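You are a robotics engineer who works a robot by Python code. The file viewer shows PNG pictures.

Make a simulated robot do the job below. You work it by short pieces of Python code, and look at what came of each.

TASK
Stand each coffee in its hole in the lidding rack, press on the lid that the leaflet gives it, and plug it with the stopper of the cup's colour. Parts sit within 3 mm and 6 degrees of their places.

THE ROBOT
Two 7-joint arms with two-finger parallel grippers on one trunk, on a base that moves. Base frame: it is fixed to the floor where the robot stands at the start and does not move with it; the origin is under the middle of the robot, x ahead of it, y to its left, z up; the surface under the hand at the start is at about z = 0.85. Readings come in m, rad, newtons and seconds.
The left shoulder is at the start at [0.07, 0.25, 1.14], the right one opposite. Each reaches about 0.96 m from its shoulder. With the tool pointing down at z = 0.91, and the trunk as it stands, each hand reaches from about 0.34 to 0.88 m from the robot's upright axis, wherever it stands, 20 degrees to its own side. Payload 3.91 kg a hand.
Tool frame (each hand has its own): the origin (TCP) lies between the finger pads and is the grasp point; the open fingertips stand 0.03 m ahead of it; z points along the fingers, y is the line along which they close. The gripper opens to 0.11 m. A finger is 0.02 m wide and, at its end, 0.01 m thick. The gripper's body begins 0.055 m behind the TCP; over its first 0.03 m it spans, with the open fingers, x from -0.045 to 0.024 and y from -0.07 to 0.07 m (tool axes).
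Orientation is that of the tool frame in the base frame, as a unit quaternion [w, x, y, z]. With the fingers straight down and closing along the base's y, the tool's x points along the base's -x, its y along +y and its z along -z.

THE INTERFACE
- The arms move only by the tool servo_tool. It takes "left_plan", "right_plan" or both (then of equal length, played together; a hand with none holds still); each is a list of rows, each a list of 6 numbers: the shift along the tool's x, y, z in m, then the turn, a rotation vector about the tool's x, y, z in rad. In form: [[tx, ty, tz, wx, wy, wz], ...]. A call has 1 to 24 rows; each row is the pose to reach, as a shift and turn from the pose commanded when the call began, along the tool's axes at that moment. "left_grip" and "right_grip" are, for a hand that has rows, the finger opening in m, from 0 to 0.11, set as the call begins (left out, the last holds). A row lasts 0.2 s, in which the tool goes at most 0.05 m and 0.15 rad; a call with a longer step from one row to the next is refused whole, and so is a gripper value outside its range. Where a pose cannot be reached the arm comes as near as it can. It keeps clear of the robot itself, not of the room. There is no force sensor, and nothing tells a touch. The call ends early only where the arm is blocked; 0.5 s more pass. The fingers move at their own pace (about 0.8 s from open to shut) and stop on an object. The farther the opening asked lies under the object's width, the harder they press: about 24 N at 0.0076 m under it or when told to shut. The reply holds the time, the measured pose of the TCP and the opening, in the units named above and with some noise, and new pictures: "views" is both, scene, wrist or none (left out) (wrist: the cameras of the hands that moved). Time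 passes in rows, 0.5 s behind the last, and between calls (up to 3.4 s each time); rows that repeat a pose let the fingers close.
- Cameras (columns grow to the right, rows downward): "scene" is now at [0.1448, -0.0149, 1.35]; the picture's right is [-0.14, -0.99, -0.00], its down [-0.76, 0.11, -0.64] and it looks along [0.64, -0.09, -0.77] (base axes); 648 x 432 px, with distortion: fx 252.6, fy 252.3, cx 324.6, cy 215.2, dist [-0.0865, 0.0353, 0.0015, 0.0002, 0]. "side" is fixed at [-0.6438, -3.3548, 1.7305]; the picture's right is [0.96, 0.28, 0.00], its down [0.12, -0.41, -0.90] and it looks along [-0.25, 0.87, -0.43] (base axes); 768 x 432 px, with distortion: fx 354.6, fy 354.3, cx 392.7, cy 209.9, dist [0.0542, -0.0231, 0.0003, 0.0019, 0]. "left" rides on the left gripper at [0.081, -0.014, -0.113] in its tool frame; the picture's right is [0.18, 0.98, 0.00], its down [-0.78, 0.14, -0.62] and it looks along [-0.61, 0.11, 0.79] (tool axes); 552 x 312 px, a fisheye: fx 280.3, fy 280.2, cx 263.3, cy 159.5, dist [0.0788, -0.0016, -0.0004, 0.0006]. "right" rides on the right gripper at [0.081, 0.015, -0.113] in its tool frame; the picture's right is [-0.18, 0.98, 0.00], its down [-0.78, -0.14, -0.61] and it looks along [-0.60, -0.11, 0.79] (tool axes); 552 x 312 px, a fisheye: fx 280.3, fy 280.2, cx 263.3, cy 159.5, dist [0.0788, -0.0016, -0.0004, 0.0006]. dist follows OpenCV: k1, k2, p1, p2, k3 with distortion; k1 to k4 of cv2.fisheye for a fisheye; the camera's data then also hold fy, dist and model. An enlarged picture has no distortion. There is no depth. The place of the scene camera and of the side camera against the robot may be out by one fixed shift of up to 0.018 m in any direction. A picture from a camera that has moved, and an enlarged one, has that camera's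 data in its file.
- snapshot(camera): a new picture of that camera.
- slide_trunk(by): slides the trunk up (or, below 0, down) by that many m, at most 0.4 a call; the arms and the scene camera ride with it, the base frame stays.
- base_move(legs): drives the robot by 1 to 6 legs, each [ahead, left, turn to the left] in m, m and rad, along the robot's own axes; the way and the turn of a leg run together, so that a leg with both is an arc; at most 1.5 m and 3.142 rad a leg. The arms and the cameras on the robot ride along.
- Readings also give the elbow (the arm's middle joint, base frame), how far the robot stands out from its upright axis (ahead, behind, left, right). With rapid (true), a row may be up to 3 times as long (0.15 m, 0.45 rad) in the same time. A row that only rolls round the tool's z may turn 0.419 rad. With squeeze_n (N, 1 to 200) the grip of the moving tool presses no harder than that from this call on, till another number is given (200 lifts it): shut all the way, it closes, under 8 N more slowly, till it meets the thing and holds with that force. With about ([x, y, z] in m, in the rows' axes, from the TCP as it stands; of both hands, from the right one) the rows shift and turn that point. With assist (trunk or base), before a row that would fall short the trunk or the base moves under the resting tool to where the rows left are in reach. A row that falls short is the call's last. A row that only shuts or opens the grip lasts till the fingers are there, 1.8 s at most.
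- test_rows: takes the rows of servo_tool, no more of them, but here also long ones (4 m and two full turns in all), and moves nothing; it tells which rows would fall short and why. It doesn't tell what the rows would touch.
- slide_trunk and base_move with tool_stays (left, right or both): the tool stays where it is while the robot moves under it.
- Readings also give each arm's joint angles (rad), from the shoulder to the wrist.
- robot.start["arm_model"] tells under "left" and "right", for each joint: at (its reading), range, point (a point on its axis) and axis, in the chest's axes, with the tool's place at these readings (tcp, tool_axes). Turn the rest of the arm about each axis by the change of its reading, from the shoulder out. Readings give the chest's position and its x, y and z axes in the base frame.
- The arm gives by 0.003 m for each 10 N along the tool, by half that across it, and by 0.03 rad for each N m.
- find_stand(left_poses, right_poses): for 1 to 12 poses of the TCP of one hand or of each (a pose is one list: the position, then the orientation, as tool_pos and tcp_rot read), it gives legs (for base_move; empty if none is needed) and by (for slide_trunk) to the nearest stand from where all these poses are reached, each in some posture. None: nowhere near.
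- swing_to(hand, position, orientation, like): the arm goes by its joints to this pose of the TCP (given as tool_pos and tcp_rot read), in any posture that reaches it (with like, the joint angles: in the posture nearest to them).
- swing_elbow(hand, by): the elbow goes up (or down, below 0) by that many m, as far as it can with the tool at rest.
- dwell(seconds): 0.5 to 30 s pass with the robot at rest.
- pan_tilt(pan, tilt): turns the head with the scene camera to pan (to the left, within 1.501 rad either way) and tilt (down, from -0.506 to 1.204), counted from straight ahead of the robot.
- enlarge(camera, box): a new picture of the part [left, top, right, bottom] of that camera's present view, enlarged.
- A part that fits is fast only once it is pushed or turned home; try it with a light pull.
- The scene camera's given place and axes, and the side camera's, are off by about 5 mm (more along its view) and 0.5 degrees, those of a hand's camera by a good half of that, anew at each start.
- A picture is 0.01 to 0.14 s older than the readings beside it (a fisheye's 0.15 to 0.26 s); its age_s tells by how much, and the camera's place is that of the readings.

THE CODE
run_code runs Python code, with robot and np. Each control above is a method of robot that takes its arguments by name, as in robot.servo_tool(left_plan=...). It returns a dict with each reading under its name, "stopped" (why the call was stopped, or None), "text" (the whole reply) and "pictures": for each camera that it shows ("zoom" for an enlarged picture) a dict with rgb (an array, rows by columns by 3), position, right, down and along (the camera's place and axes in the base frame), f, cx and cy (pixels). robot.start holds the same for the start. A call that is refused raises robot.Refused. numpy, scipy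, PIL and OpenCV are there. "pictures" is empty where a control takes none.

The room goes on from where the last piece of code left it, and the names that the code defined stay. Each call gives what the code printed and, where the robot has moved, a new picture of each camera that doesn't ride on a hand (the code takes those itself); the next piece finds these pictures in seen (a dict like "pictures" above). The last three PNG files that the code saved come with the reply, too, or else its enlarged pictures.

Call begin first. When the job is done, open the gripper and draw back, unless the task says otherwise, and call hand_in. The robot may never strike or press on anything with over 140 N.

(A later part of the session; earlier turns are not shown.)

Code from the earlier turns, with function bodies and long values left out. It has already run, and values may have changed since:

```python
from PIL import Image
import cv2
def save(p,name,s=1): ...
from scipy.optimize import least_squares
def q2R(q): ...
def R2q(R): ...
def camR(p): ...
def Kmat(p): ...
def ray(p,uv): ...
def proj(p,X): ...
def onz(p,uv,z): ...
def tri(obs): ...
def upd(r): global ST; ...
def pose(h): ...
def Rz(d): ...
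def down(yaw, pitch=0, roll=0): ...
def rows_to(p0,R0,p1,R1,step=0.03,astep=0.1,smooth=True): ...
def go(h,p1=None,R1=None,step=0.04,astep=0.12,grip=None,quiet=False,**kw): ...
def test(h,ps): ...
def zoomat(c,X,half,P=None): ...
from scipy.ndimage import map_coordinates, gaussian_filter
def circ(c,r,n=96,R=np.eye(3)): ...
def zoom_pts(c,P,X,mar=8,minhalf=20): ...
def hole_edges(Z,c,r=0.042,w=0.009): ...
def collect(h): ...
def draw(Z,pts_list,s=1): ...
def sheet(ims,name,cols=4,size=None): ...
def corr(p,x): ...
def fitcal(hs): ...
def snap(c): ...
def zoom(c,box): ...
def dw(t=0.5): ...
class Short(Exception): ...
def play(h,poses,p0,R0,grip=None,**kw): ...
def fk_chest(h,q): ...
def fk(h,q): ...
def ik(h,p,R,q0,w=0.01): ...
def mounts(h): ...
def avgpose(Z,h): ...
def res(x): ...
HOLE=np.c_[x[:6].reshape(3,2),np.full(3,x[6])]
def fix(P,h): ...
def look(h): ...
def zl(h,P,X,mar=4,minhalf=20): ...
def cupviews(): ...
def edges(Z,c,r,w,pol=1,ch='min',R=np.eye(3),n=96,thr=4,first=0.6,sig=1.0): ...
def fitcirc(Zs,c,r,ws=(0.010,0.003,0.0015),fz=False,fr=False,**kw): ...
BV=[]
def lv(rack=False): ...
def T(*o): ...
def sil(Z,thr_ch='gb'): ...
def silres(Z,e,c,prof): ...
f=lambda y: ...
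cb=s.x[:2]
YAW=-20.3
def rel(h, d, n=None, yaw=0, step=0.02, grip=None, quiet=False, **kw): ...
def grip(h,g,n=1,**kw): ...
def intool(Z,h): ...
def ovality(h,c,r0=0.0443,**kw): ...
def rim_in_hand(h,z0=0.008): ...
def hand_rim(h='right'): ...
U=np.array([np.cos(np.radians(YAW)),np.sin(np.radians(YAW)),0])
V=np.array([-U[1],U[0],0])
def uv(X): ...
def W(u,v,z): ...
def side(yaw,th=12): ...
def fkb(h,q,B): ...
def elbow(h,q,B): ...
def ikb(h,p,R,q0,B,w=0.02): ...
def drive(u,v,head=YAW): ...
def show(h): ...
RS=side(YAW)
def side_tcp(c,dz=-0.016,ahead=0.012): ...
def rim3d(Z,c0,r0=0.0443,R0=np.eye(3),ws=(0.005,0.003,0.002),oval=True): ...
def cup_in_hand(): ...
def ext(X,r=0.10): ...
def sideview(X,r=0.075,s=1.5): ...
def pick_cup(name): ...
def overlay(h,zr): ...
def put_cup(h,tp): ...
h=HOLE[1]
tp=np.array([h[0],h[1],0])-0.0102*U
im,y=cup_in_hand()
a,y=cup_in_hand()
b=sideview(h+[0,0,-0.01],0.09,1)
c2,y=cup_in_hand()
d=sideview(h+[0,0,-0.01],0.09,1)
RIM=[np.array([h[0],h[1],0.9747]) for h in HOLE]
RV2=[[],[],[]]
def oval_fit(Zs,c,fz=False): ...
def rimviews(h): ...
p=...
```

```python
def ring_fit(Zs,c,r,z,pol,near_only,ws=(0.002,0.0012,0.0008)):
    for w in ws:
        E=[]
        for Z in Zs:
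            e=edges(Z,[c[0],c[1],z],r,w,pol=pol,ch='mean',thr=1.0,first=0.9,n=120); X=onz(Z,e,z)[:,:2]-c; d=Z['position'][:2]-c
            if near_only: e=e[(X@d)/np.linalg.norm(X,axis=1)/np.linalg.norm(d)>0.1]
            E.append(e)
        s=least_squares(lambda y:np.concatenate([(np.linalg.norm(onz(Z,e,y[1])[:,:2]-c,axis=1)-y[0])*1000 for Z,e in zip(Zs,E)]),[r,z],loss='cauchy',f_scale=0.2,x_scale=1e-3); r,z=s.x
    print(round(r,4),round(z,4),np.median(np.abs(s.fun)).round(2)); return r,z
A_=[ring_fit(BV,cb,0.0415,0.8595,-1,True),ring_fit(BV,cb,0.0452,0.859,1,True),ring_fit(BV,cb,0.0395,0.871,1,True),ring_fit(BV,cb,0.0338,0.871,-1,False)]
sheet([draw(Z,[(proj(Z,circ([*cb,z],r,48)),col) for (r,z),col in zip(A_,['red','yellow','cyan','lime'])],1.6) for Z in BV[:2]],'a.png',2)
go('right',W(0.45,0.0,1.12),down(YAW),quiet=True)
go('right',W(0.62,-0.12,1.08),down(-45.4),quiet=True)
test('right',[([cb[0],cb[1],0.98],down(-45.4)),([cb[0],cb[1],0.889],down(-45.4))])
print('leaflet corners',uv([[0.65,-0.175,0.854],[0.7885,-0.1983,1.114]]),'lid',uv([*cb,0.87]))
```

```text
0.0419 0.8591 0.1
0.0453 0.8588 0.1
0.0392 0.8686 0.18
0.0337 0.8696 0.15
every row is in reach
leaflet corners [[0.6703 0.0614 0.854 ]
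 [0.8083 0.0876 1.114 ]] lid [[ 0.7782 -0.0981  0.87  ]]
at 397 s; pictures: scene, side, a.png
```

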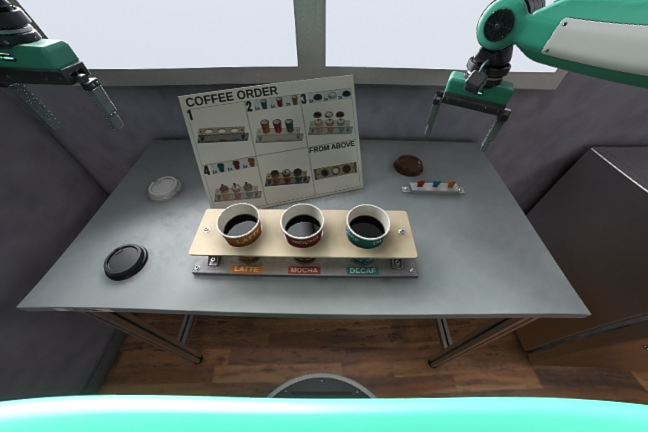

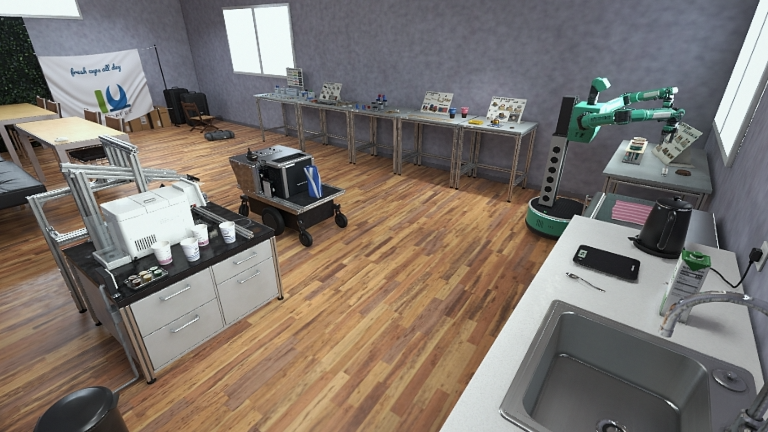

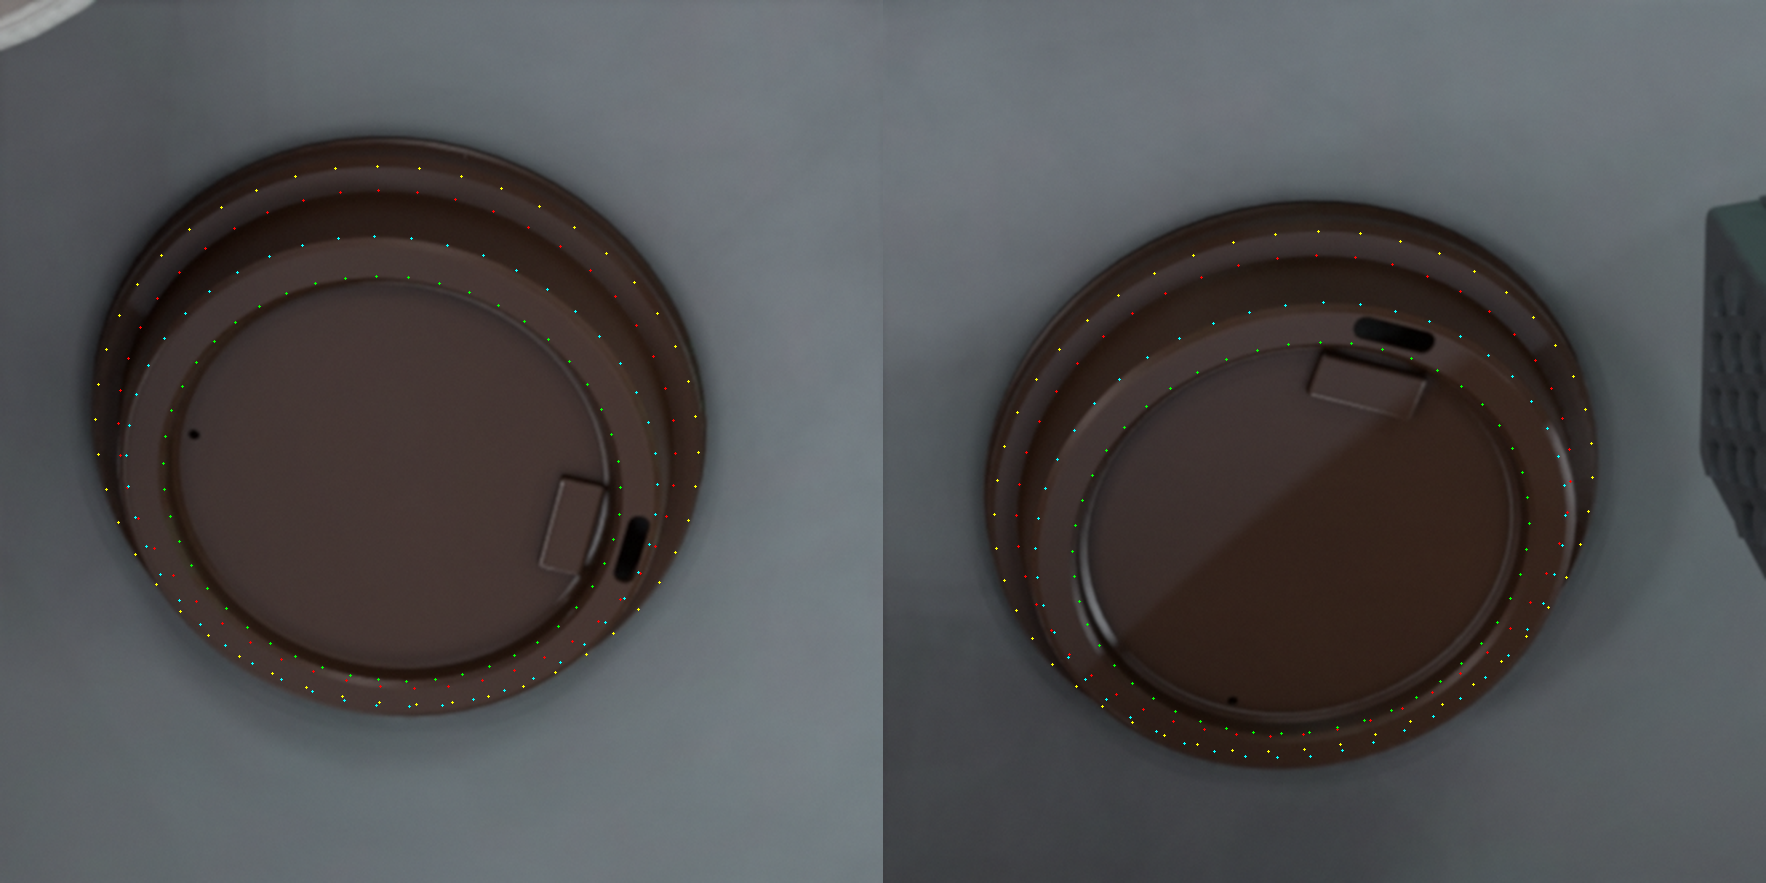

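```python
RSIP,RVENT=0.0368,0.0297
def blob(Z,X,rad,up=1):
    # centroid of the dark spot near X (3D), found in a rectified patch of the plane z=X[2]
    n=161; s=np.linspace(-rad,rad,n); gx,gy=np.meshgrid(s,s); pts=np.c_[gx.ravel()+X[0],gy.ravel()+X[1],np.full(n*n,X[2])]
    q=proj(Z,pts); g=map_coordinates(Z['rgb'].astype(float).mean(2),[q[:,1],q[:,0]],order=1,mode='nearest').reshape(n,n)
    gs=gaussian_filter(g,2); bg=np.median(g); sc=gs-gaussian_filter(g,16)+0.5*(gs-bg); sc[np.hypot(gx,gy)>rad*0.8]=0
    k=np.unravel_index(np.argmin(sc),g.shape); lo=gs[k]
    from scipy.ndimage import label
    lb,_=label(gaussian_filter(g,1)<lo+0.4*(bg-lo)); m=lb==lb[k]
    xy=np.c_[gx[m],gy[m]]; c=xy.mean(0); ev,evec=np.linalg.eigh(np.cov(xy.T)); d=evec[:,1]
    ext_=[np.ptp(xy@evec[:,1]),np.ptp(xy@evec[:,0])]
    return np.array([X[0]+c[0],X[1]+c[1],X[2]]),np.degrees(np.arctan2(d[1],d[0])),np.array(ext_)*1000
def lid_feats(c,az,zt,sg=1):
    u=np.array([np.cos(np.radians(az)),np.sin(np.radians(az))]); c=np.array(c[:2])
    return np.r_[c+RSIP*u,zt],np.r_[c-RVENT*u,zt-sg*0.0033]
def lid_overlay(Z,c,az,zt,sg=1,s=1.5):
    a,b=lid_feats(c,az,zt,sg)
    return draw(Z,[(proj(Z,circ([c[0],c[1],zt-sg*dz],r,48)),col) for r,dz,col in [(0.0468,0.0199,'red'),(0.0453,0.0121,'yellow'),(0.040,0.0006,'cyan')]]+[(proj(Z,[a,b]),'lime')],s)
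def lid_meas(Z,c,az,zt,sg=1,quiet=False):
    a,b=lid_feats(c,az,zt,sg); A,ang,ex=blob(Z,a,0.009); B,_,ex2=blob(Z,b,0.003)
    d=(A-B)[:2]; L_=np.linalg.norm(d); az2=np.degrees(np.arctan2(d[1],d[0])); c2=B[:2]+d*RVENT/(RSIP+RVENT)
    if not quiet: print('lid c',c2,'uv',uv([*c2,0])[0,:2],'az %.1f len %.1f slot %s dir %.1f vent %s'%(az2,L_*1000,ex.round(1),ang,ex2.round(1)))
    return c2,az2,A
for Z in BV: lid_meas(Z,cb,134.6,0.871)
go('right',[cb[0],cb[1],0.96],down(-45.4)); dw()
P=look('right'); Z=zl('right',P,circ([*cb,0.865],0.054)); c2,az2,A=lid_meas(Z,cb,134.6,0.871)
lid_overlay(Z,c2,az2,0.871).save('a.png')
```

```text
lid c [ 0.6959 -0.3623] uv [ 0.7784 -0.0983] az 134.5 len 66.4 slot [11.1  3. ] dir -135.4 vent [1.3 1.2]
lid c [ 0.6961 -0.3617] uv [ 0.7783 -0.0978] az 133.9 len 66.5 slot [10.5  2.9] dir -136.0 vent [1.4 1.2]
lid c [ 0.6958 -0.3619] uv [ 0.7781 -0.098 ] az 134.5 len 66.5 slot [11.2  3. ] dir -135.8 vent [1.3 1.3]
right xyz [ 0.6958 -0.3628  0.9585] uv [ 0.7785 -0.0989] ypr [-45.28   0.11  -0.04] gap 0.1097 q [ 1.71  0.48 -1.86  0.94  1.8  -1.46  0.89]
lid c [ 0.6959 -0.3608] uv [ 0.7778 -0.097 ] az 134.8 len 66.3 slot [11.4  3.1] dir 45.8 vent [1.2 1.2]
at 399 s; pictures: scene, side, a.png
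```

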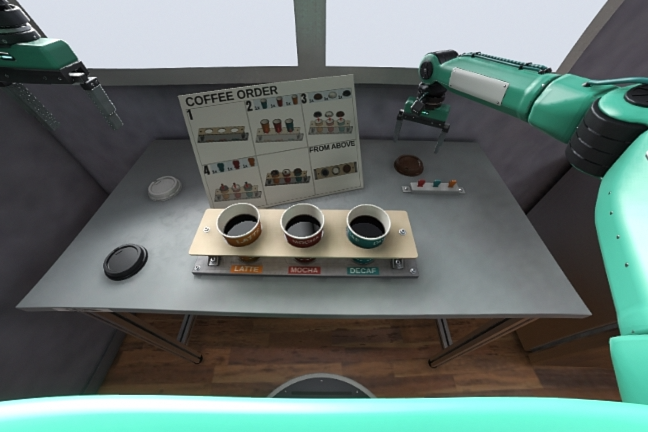

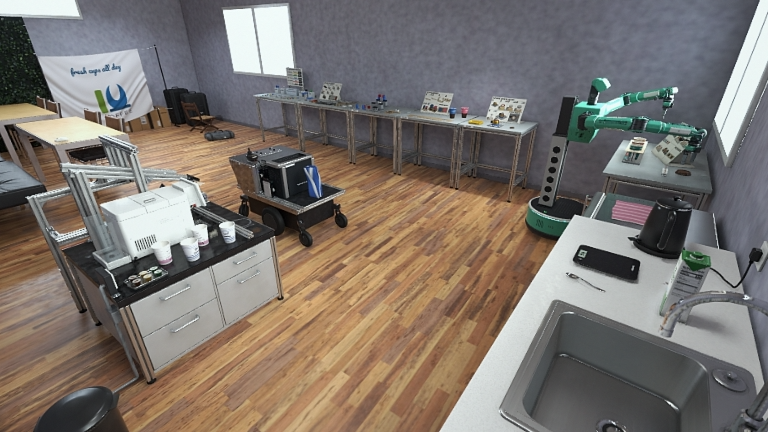

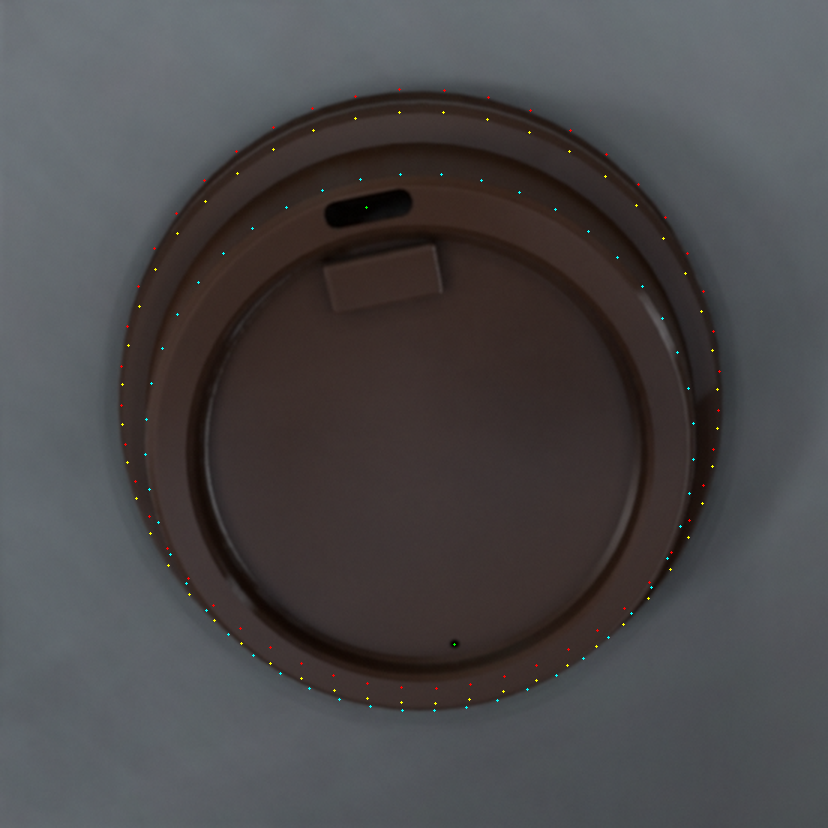

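```python
cl=np.array([0.6959,-0.3615]); RG=down(-45.3)
go('right',[*cl,0.905],RG,step=0.02,grip=0.102); dw()
go('right',[*cl,0.8905],RG,step=0.005); dw()
def lid_in_hand(h,az0=0,zt=0.0195,c0=(0,0)):
    P=intool(snap(h),h); Z=intool(zoom_pts(h,P,circ([0,0,zt+0.005],0.056),2),h)
    c2,az2,A=lid_meas(Z,c0,az0,zt,-1); return lid_overlay(Z,c2,az2,zt,-1,1.4),c2,az2
a,c2,az2=lid_in_hand('right')
b=sideview([*cl,0.87],0.07,1)
grip('right',0.086,n=2); grip('right',0.0775,n=3); dw()
c_,c2,az2=lid_in_hand('right')
d=sideview([*cl,0.87],0.07,1)
sheet([a,c_,b,d],'a.png',2)
```

```text
right xyz [ 0.6948 -0.3616  0.905 ] uv [ 0.7771 -0.0981] ypr [-45.39  -0.28  -0.38] gap 0.1016 q [ 1.64  0.47 -1.88  0.94  1.78 -1.38  0.89]
right xyz [ 0.697  -0.3624  0.8914] uv [ 0.7794 -0.0981] ypr [-45.43   0.     0.  ] gap 0.1016 q [ 1.61  0.46 -1.88  0.92  1.78 -1.36  0.88]
lid c [ 0.0018 -0.0009] uv [ 0.002  -0.0002] az -1.7 len 65.8 slot [10.6  3. ] dir 80.8 vent [1.1 1. ]
right xyz [ 0.6969 -0.3623  0.8908] uv [ 0.7793 -0.098 ] ypr [-45.43  -0.04  -0.11] gap 0.0857 q [ 1.61  0.46 -1.88  0.92  1.78 -1.36  0.88]
right xyz [ 0.696  -0.3609  0.8907] uv [ 0.778 -0.097] ypr [-45.39   0.17  -0.19] gap 0.0808 q [ 1.61  0.46 -1.88  0.92  1.78 -1.37  0.88]
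lid c [ 0.0012 -0.0008] uv [ 0.0014 -0.0004] az -1.7 len 66.4 slot [10.5  3. ] dir 80.9 vent [1.2 1.1]
at 405 s; pictures: scene, side, a.png
```

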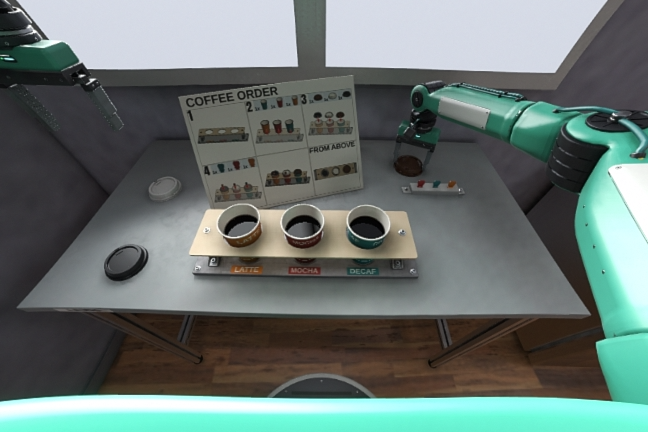

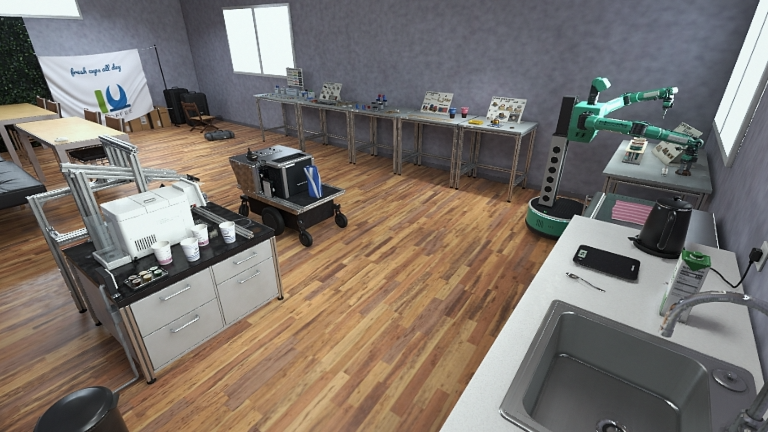

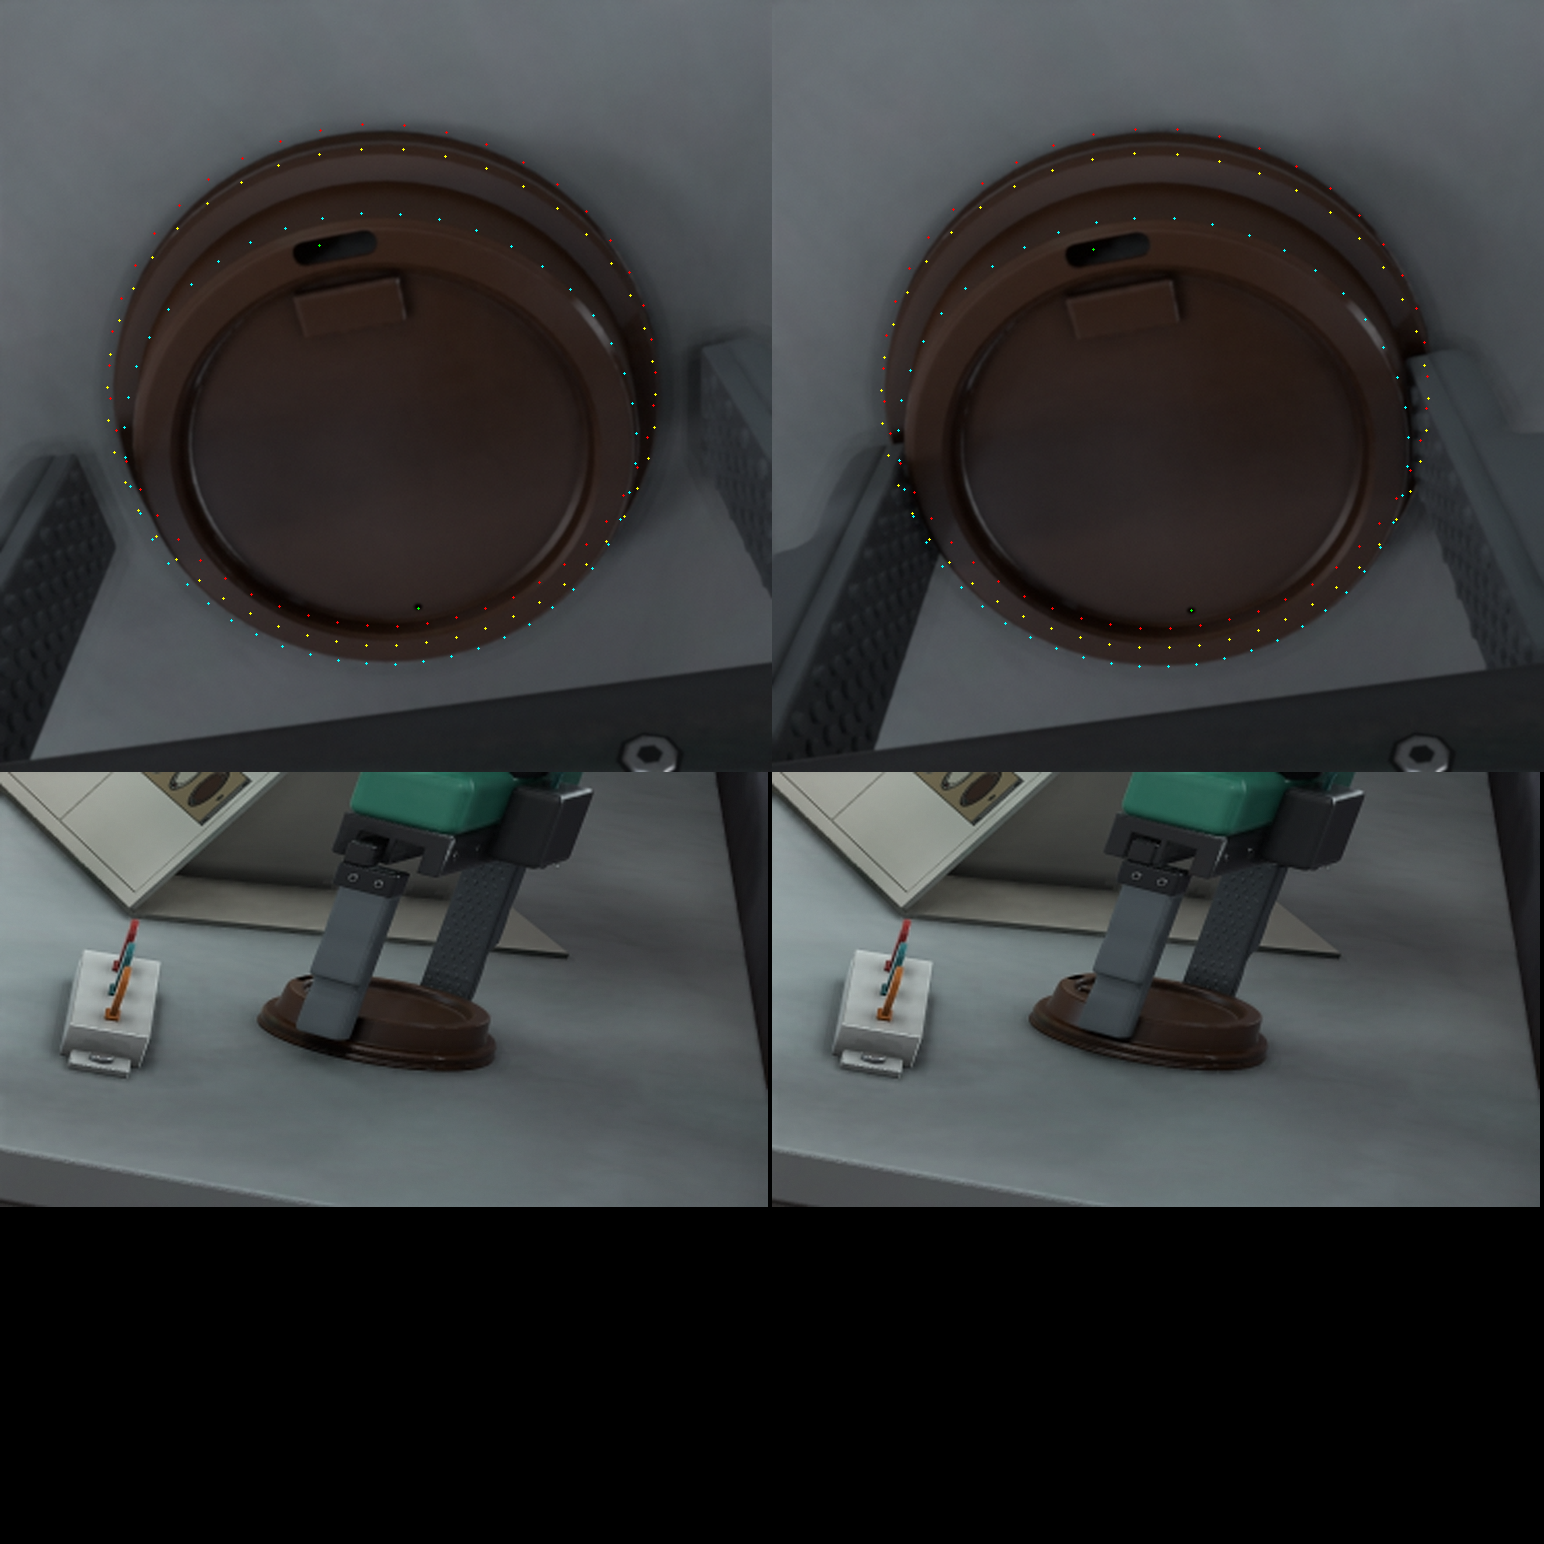

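```python
from scipy.optimize import minimize
def stadium(L=0.0114,Wd=0.0033,n=48):
    r=Wd/2; a=L/2-r; pts=[];nr=[]
    for s in(-1,1):
        for t in np.linspace(-a,a,12): pts.append([t,s*r]); nr.append([0,s])
        for th in np.linspace(-1.3,1.3,9): pts.append([s*(a+r*np.cos(th)),r*np.sin(th)]); nr.append([s*np.cos(th),np.sin(th)])
    return np.array(pts),np.array(nr,float)
def slot_fit(Z,X,ang,rng=0.003,L=0.0114,Wd=0.0033):
    im=gaussian_filter(Z['rgb'].astype(float),(0.7,0.7,0)); pts,nr=stadium(L,Wd)
    def sc(k):
        th=np.radians(ang+k[2]); R=np.array([[np.cos(th),-np.sin(th)],[np.sin(th),np.cos(th)]]); v=[]
        for s in(-1,1):
            q=proj(Z,np.c_[(pts+s*0.00035*nr)@R.T+X[:2]+np.array(k[:2])/1000,np.full(len(pts),X[2])])
            v.append(np.stack([map_coordinates(im[...,ch],[q[:,1],q[:,0]],order=1,mode='nearest') for ch in range(3)],1))
        return -np.sqrt(np.linalg.norm(v[0]-v[1],axis=1)+1).mean()
    g=np.arange(-rng*1000,rng*1000+.01,0.3); best=min((sc([a,b,0]),a,b) for a in g for b in g)
    s=minimize(sc,[best[1],best[2],0],method='Nelder-Mead',options={'initial_simplex':np.array([best[1],best[2],0])+np.array([[0,0,0],[.2,0,0],[0,.2,0],[0,0,2]]),'xatol':0.01})
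    k=s.x; A=np.array([X[0]+k[0]/1000,X[1]+k[1]/1000,X[2]]); th=np.radians(ang+k[2]); R=np.array([[np.cos(th),-np.sin(th)],[np.sin(th),np.cos(th)]])
    return A,ang+k[2],np.c_[pts@R.T+A[:2],np.full(len(pts),X[2])]
def lid_meas(Z,c,az,zt,sg=1,quiet=False):
    a,b=lid_feats(c,az,zt,sg); A,ang,ol=slot_fit(Z,a,az+90); B,_,ex2=blob(Z,b,0.0032)
    d=(A-B)[:2]; L_=np.linalg.norm(d); az2=np.degrees(np.arctan2(d[1],d[0])); c2=B[:2]+d*RVENT/(RSIP+RVENT)
    if not quiet: print('lid c',c2,'uv',uv([*c2,0])[0,:2],'az %.1f len %.1f slotaz %.1f vent %s'%(az2,L_*1000,ang-90,ex2.round(1)))
    return c2,az2,A
a,c2,az2=lid_in_hand('right')
rel('right',[0,0,0.03],step=0.01); dw()
b,c2,az2=lid_in_hand('right')
sheet([a,b],'a.png',2); sideview([*cl,0.89],0.07,1.5).save('b.png')
```

```text
lid c [ 0.001 -0.   ] uv [0.0009 0.0003] az -0.1 len 66.0 slotaz 0.4 vent [1.2 1.2]
right xyz [ 0.6963 -0.3611  0.921 ] uv [ 0.7783 -0.0971] ypr [-45.39   0.17  -0.19] gap 0.0808 q [ 1.65  0.47 -1.86  0.93  1.78 -1.41  0.89]
lid c [ 0.0006 -0.0001] uv [0.0006 0.0001] az 0.1 len 66.8 slotaz 0.9 vent [1.3 0.5]
at 407 s; pictures: scene, side, a.png, b.png
```

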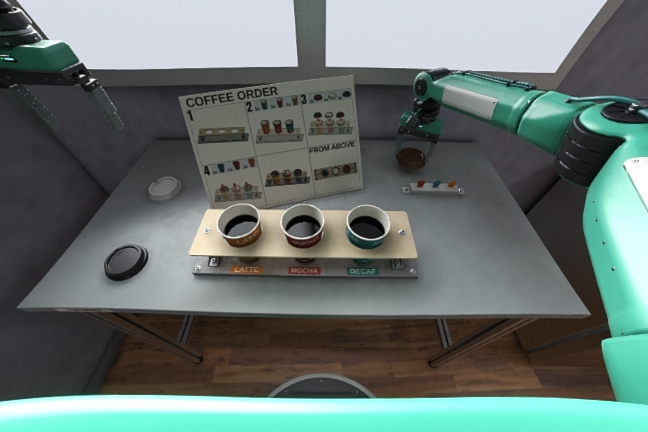

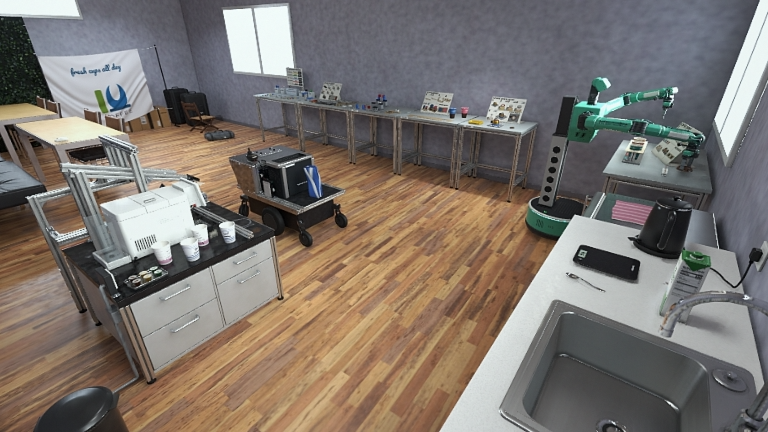

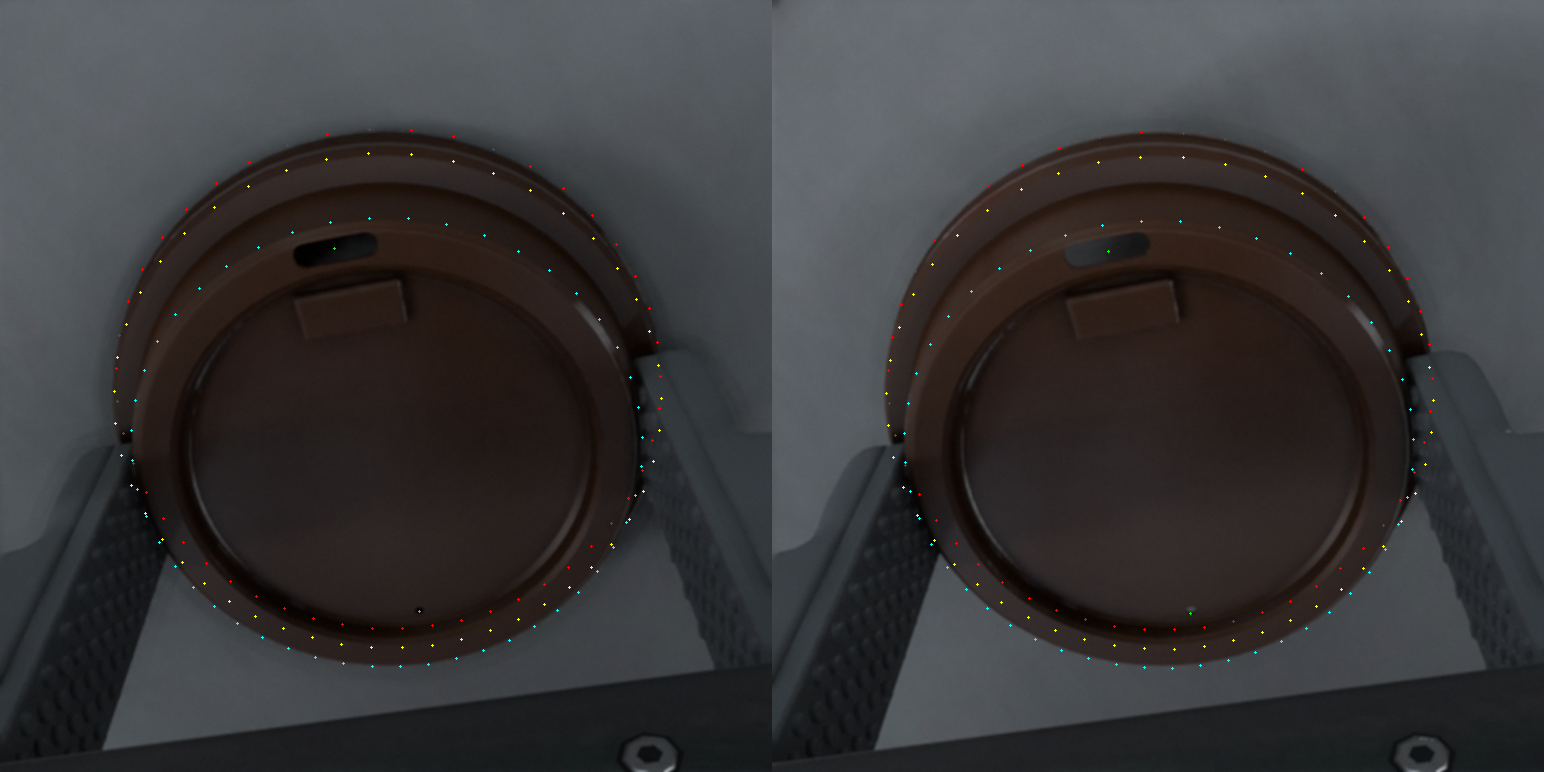

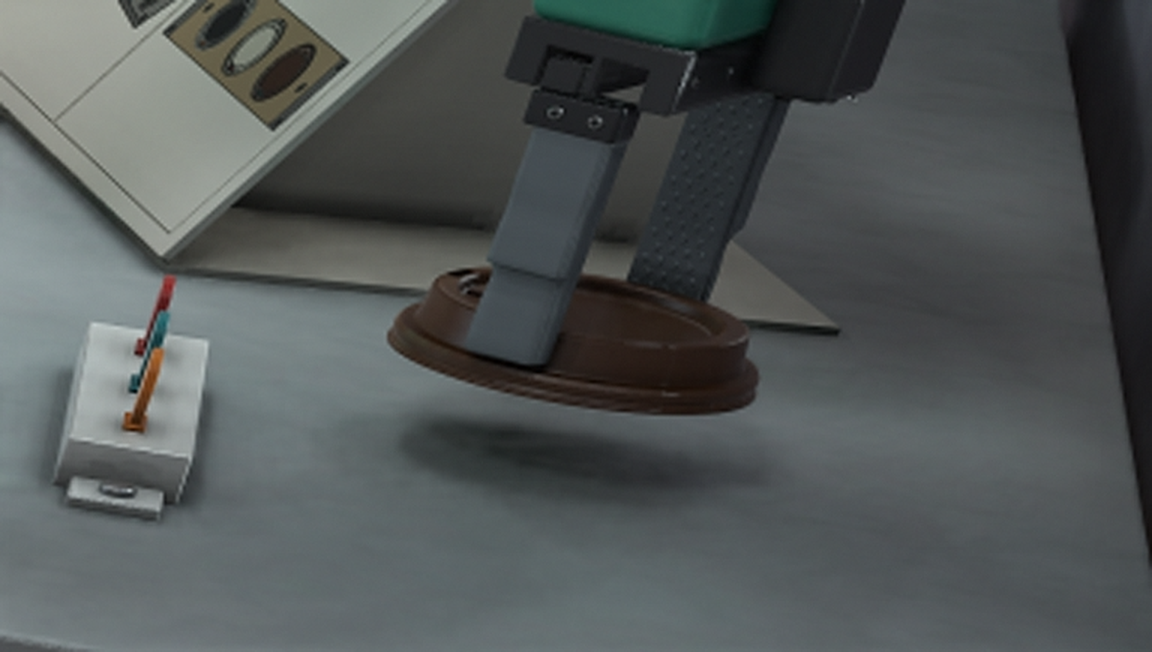

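```python
go('right',W(0.74,-0.10,1.05),RG,quiet=True)
go('right',W(0.50,-0.06,1.06),down(YAW),quiet=True)
tp=W(0.4528,0.0800,0)
go('right',tp+[0,0,1.05],down(YAW),quiet=True); dw()
go('right',tp+[0,0,1.024],down(YAW),step=0.008); dw()
def sceneview(X,r=0.06,s=1.5):
    S=snap('scene'); return draw(zoom_pts('scene',S,circ(X,r),2,minhalf=5),[],s)
a,c2,az2=lid_in_hand('right'); a.save('c.png')
sideview(RIM[2],0.06,2).save('a.png'); sceneview(RIM[2],0.06,2).save('b.png')
```

```text
right xyz [ 0.4521 -0.0836  1.0232] uv [0.453  0.0784] ypr [-20.04  -0.19   0.27] gap 0.0808 q [ 1.95  0.6  -1.78  2.11  1.83 -1.41  1.46]
lid c [-0.0008 -0.    ] uv [-0.0007 -0.0003] az -0.1 len 69.3 slotaz -0.1 vent [6.4 2.4]
at 416 s; pictures: scene, side, c.png, a.png, b.png
```

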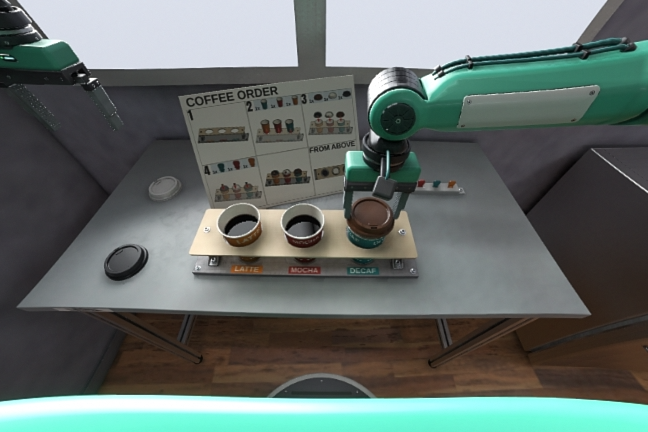

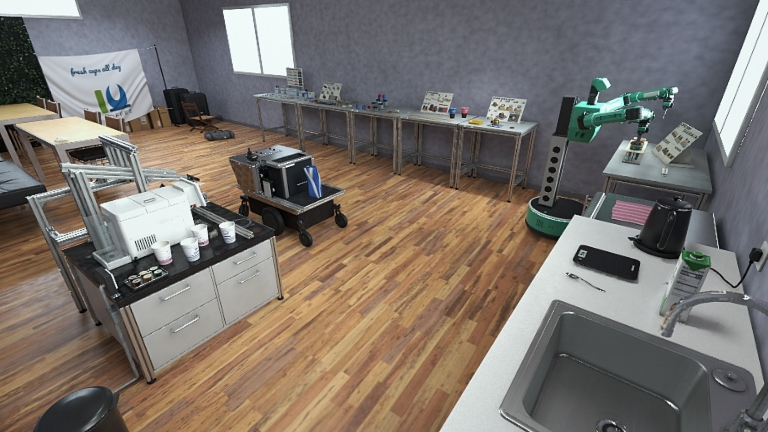

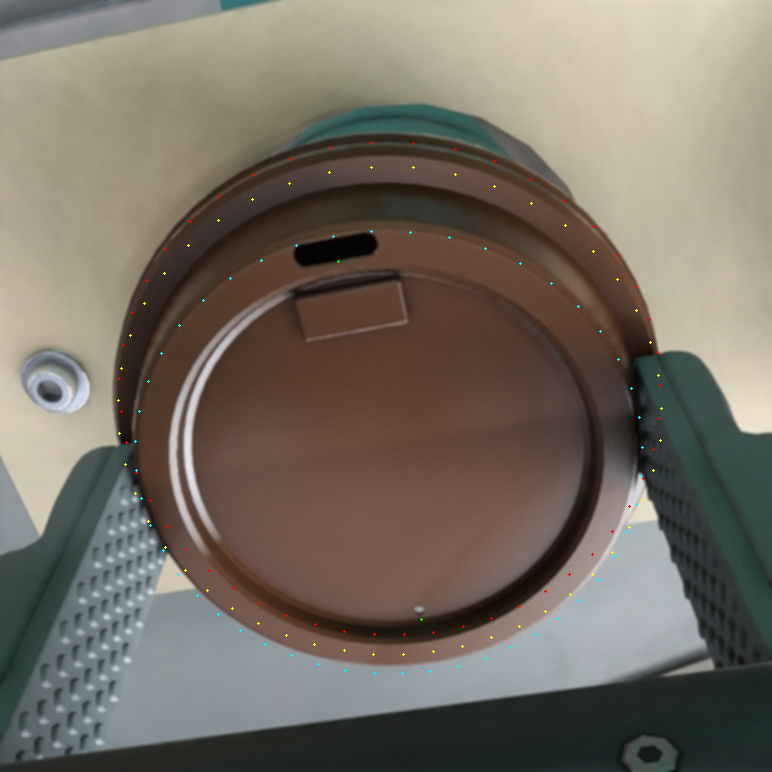

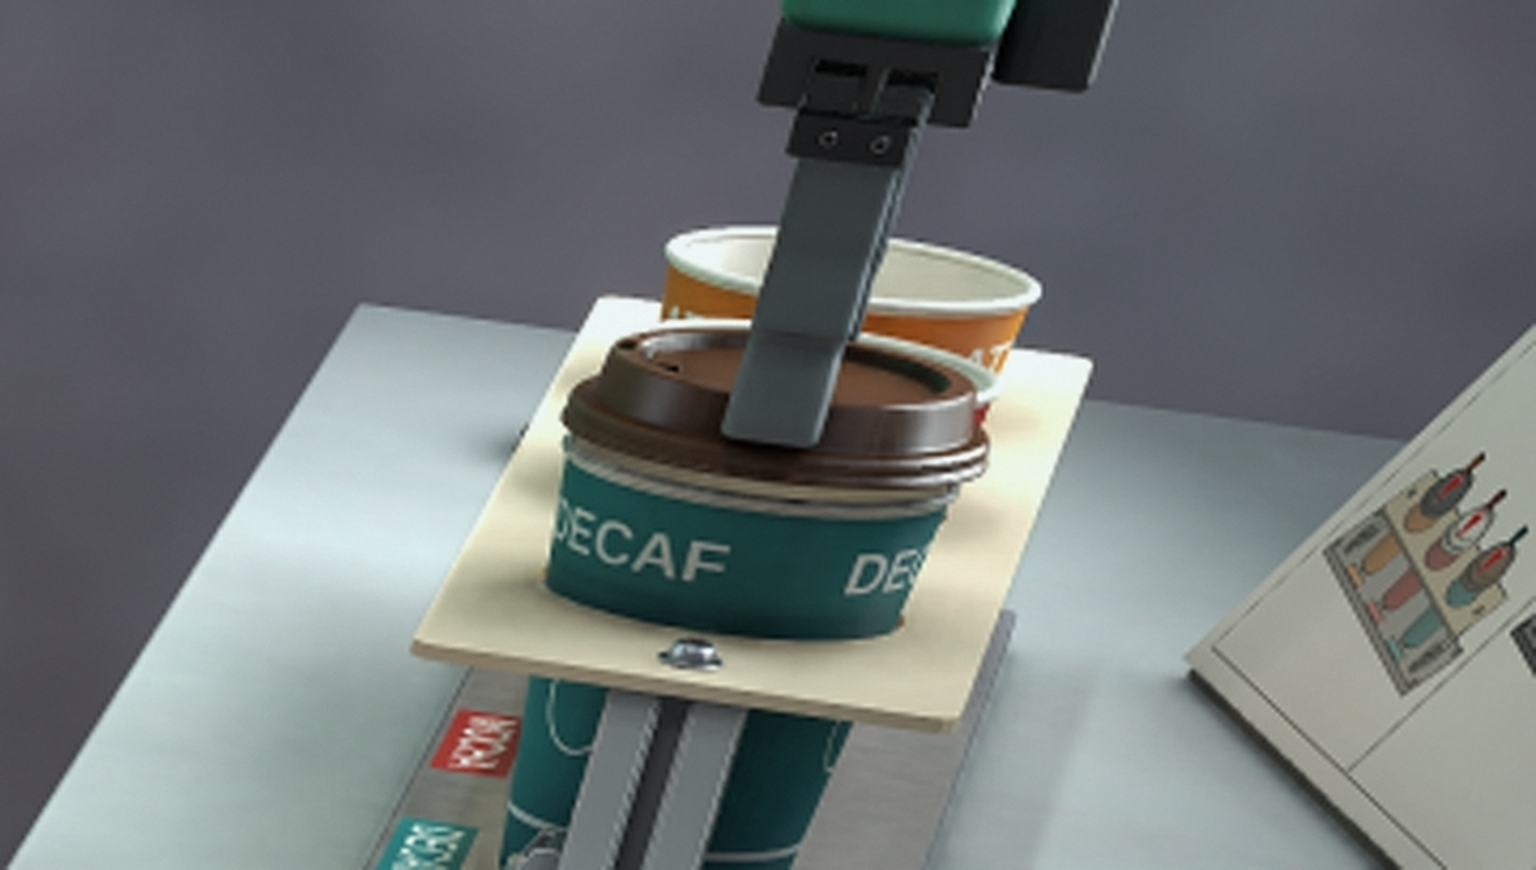

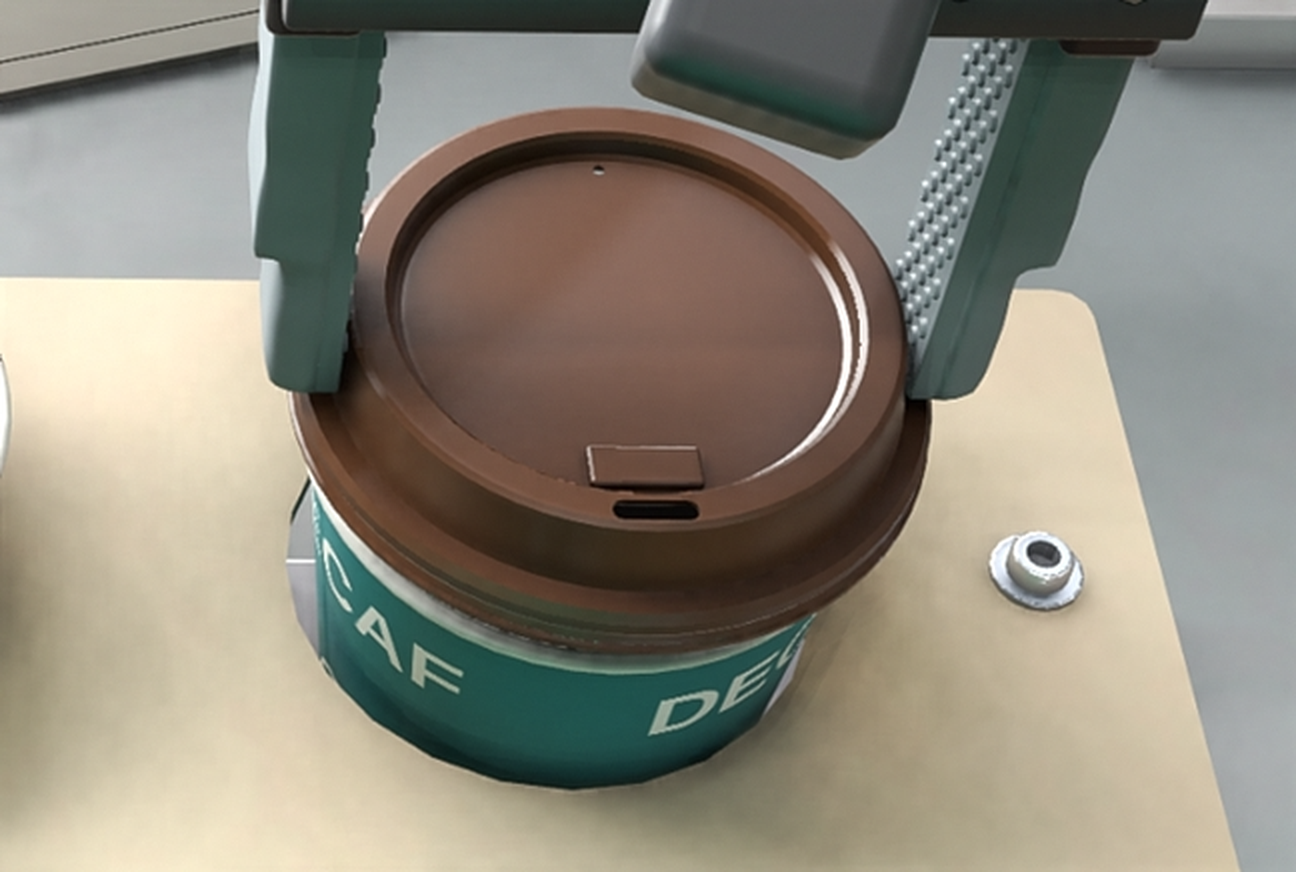

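```python
S=snap('scene'); Z=zoom_pts('scene',S,circ(RIM[2],0.06),2,minhalf=5)
zt=pose('right')[0][2]-0.020
k=lambda u,v:np.array([(u+.5)/2-.5,(v+.5)/2-.5])
sl=onz(Z,k(655,510),zt)[0]; vn=onz(Z,k(599,170),zt-0.0033)[0]; d=sl-vn; lc=vn+d*RVENT/(RSIP+RVENT); print('lid',uv(lc),np.linalg.norm(d[:2]),np.degrees(np.arctan2(d[1],d[0])))
scw=onz(Z,k(1041,552),0.9438)[0]; print('screw',uv(scw),'lid-screw',uv(lc-scw))
# hand camera, same picture: lid and screw
P=look('right'); Zh=zl('right',P,circ(W(0.4512,0.0058,0.943),0.012),4,minhalf=12)
Zr=RV2[2][1]; c_r,_=oval_fit([Zr],RIM[2],True)
q=proj(Zr,W(0.4512,0.0058,0.9438))[0]; print(q)
im=Image.fromarray(Zr['rgb']).crop((int(q[0])-46,int(q[1])-46,int(q[0])+46,int(q[1])+46)).resize((552,552),Image.LANCZOS)
sheet([Zh,im],'a.png'); print(int(q[0])-46,int(q[1])-46)
```

```text
lid [[0.4461 0.0889 1.0015]] 0.0650085451677839 159.73250803377326
screw [[0.4477 0.016  0.9438]] lid-screw [[-0.0016  0.0729  0.0577]]
uv [0.4518 0.0801 0.9747] r 43.99 oval 0.47 at -35 med 0.04
[ 88.1954 319.1268]
42 273
at 416 s; pictures: a.png
```

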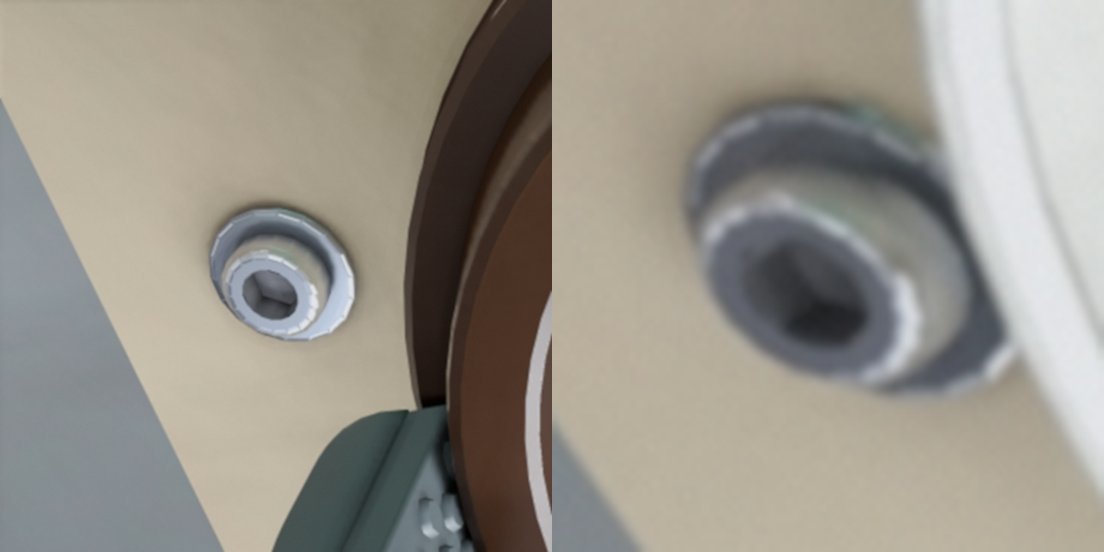

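```python
w1=onz(Zh,(282,274),0.9400)[0]; w2=onz(Zr,(92.2-.42,314.7-.42),0.9400)[0]
print('washer now',uv(w1),'then',uv(w2))
for z in (0.944,0.9455): print(z,uv(onz(Zh,(270,294),z)),uv(onz(Zr,(84.2-.42,321-.42),z)))
def cam_tool(Z,h):
    # tool pose implied by a fixed picture's camera
    Q=intool(Z,h); R=camR(Z)@camR(Q).T; return Z['position']-R@Q['position'],R
p,R=cam_tool(Zh,'right'); lidc=p+R@[0.0007,0,0.04]
print('lid',uv(lidc),'lid-washer',uv(lidc-w1),'rim-washer',uv(c_r-w2))
```

```text
washer now [[0.4517 0.005  0.94  ]] then [[0.4513 0.0045 0.94  ]]
0.944 [[0.4519 0.0048 0.944 ]] [[0.4513 0.0045 0.944 ]]
0.9455 [[0.4513 0.0055 0.9455]] [[0.4508 0.0058 0.9455]]
lid [[0.4523 0.079  0.9825]] lid-washer [[0.0006 0.0739 0.0425]] rim-washer [[0.0006 0.0756 0.0347]]
at 416 s; pictures: none, as the robot has not moved
```

```python
def sidebox(X,hw=16,hh=9):
    Sd=snap('side'); u,v=proj(Sd,np.array(X)-0.009*U-[0,0,0.008])[0]; u=round(u); v=round(v); return [u-hw,v-hh,u+hw,v+hh]
def track(A,B,box,rng=70):
    l,t,r,b=box; a=A['rgb'][t:b,l:r].astype(np.float32); L_=max(0,l-rng//2); T_=max(0,t-rng); S_=B['rgb'][T_:b+rng,L_:r+rng//2].astype(np.float32)
    m=cv2.matchTemplate(S_,a,cv2.TM_CCOEFF_NORMED); _,mx,_,(x,y)=cv2.minMaxLoc(m)
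    sub=lambda a,b,c:0.5*(a-c)/(a-2*b+c)
    dx=sub(*m[y,x-1:x+2]) if 0<x<m.shape[1]-1 else 0; dy=sub(*m[y-1:y+2,x]) if 0<y<m.shape[0]-1 else 0
    return np.array([x+dx+L_-l,y+dy+T_-t]),mx
rel('right',0.0016*V-0.0005*U,step=0.002); dw()
BX=sidebox(RIM[2]+[0,0,0.01],20,11); Z0=zoom('side',BX); save(Z0,'b.png')
pz=proj(Z0,[RIM[2],RIM[2]-[0,0,0.001]]); PXZ=(pz[1]-pz[0])[1]; print(PXZ)
ims=[Z0]; tot=0
for dz in (0.005,0.003,0.002,0.002):
    rel('right',[0,0,-dz],step=0.002); dw(); tot+=dz; ims.append(zoom('side',BX))
sheet(ims[1:],'a.png',2)
```

```text
right xyz [ 0.451  -0.0809  1.0229] uv [0.4511 0.0806] ypr [-20.04  -0.19   0.27] gap 0.0808 q [ 1.96  0.59 -1.8   2.11  1.84 -1.4   1.46]
1.902554777532714
right xyz [ 0.4534 -0.0802  1.0176] uv [0.4531 0.0821] ypr [-20.04  -0.19   0.27] gap 0.0808 q [ 1.95  0.59 -1.8   2.11  1.83 -1.4   1.47]
right xyz [ 0.451  -0.0814  1.0152] uv [0.4512 0.0801] ypr [-20.04  -0.19   0.27] gap 0.0808 q [ 1.95  0.59 -1.81  2.12  1.82 -1.39  1.47]
right xyz [ 0.4512 -0.0808  1.0115] uv [0.4512 0.0808] ypr [-20.04   0.02   0.11] gap 0.0808 q [ 1.94  0.59 -1.81  2.11  1.82 -1.39  1.47]
right xyz [ 0.4515 -0.0817  1.0115] uv [0.4518 0.08  ] ypr [-20.04  -0.07   0.25] gap 0.0808 q [ 1.94  0.59 -1.81  2.12  1.82 -1.39  1.47]
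at 422 s; pictures: scene, side, b.png, a.png
```

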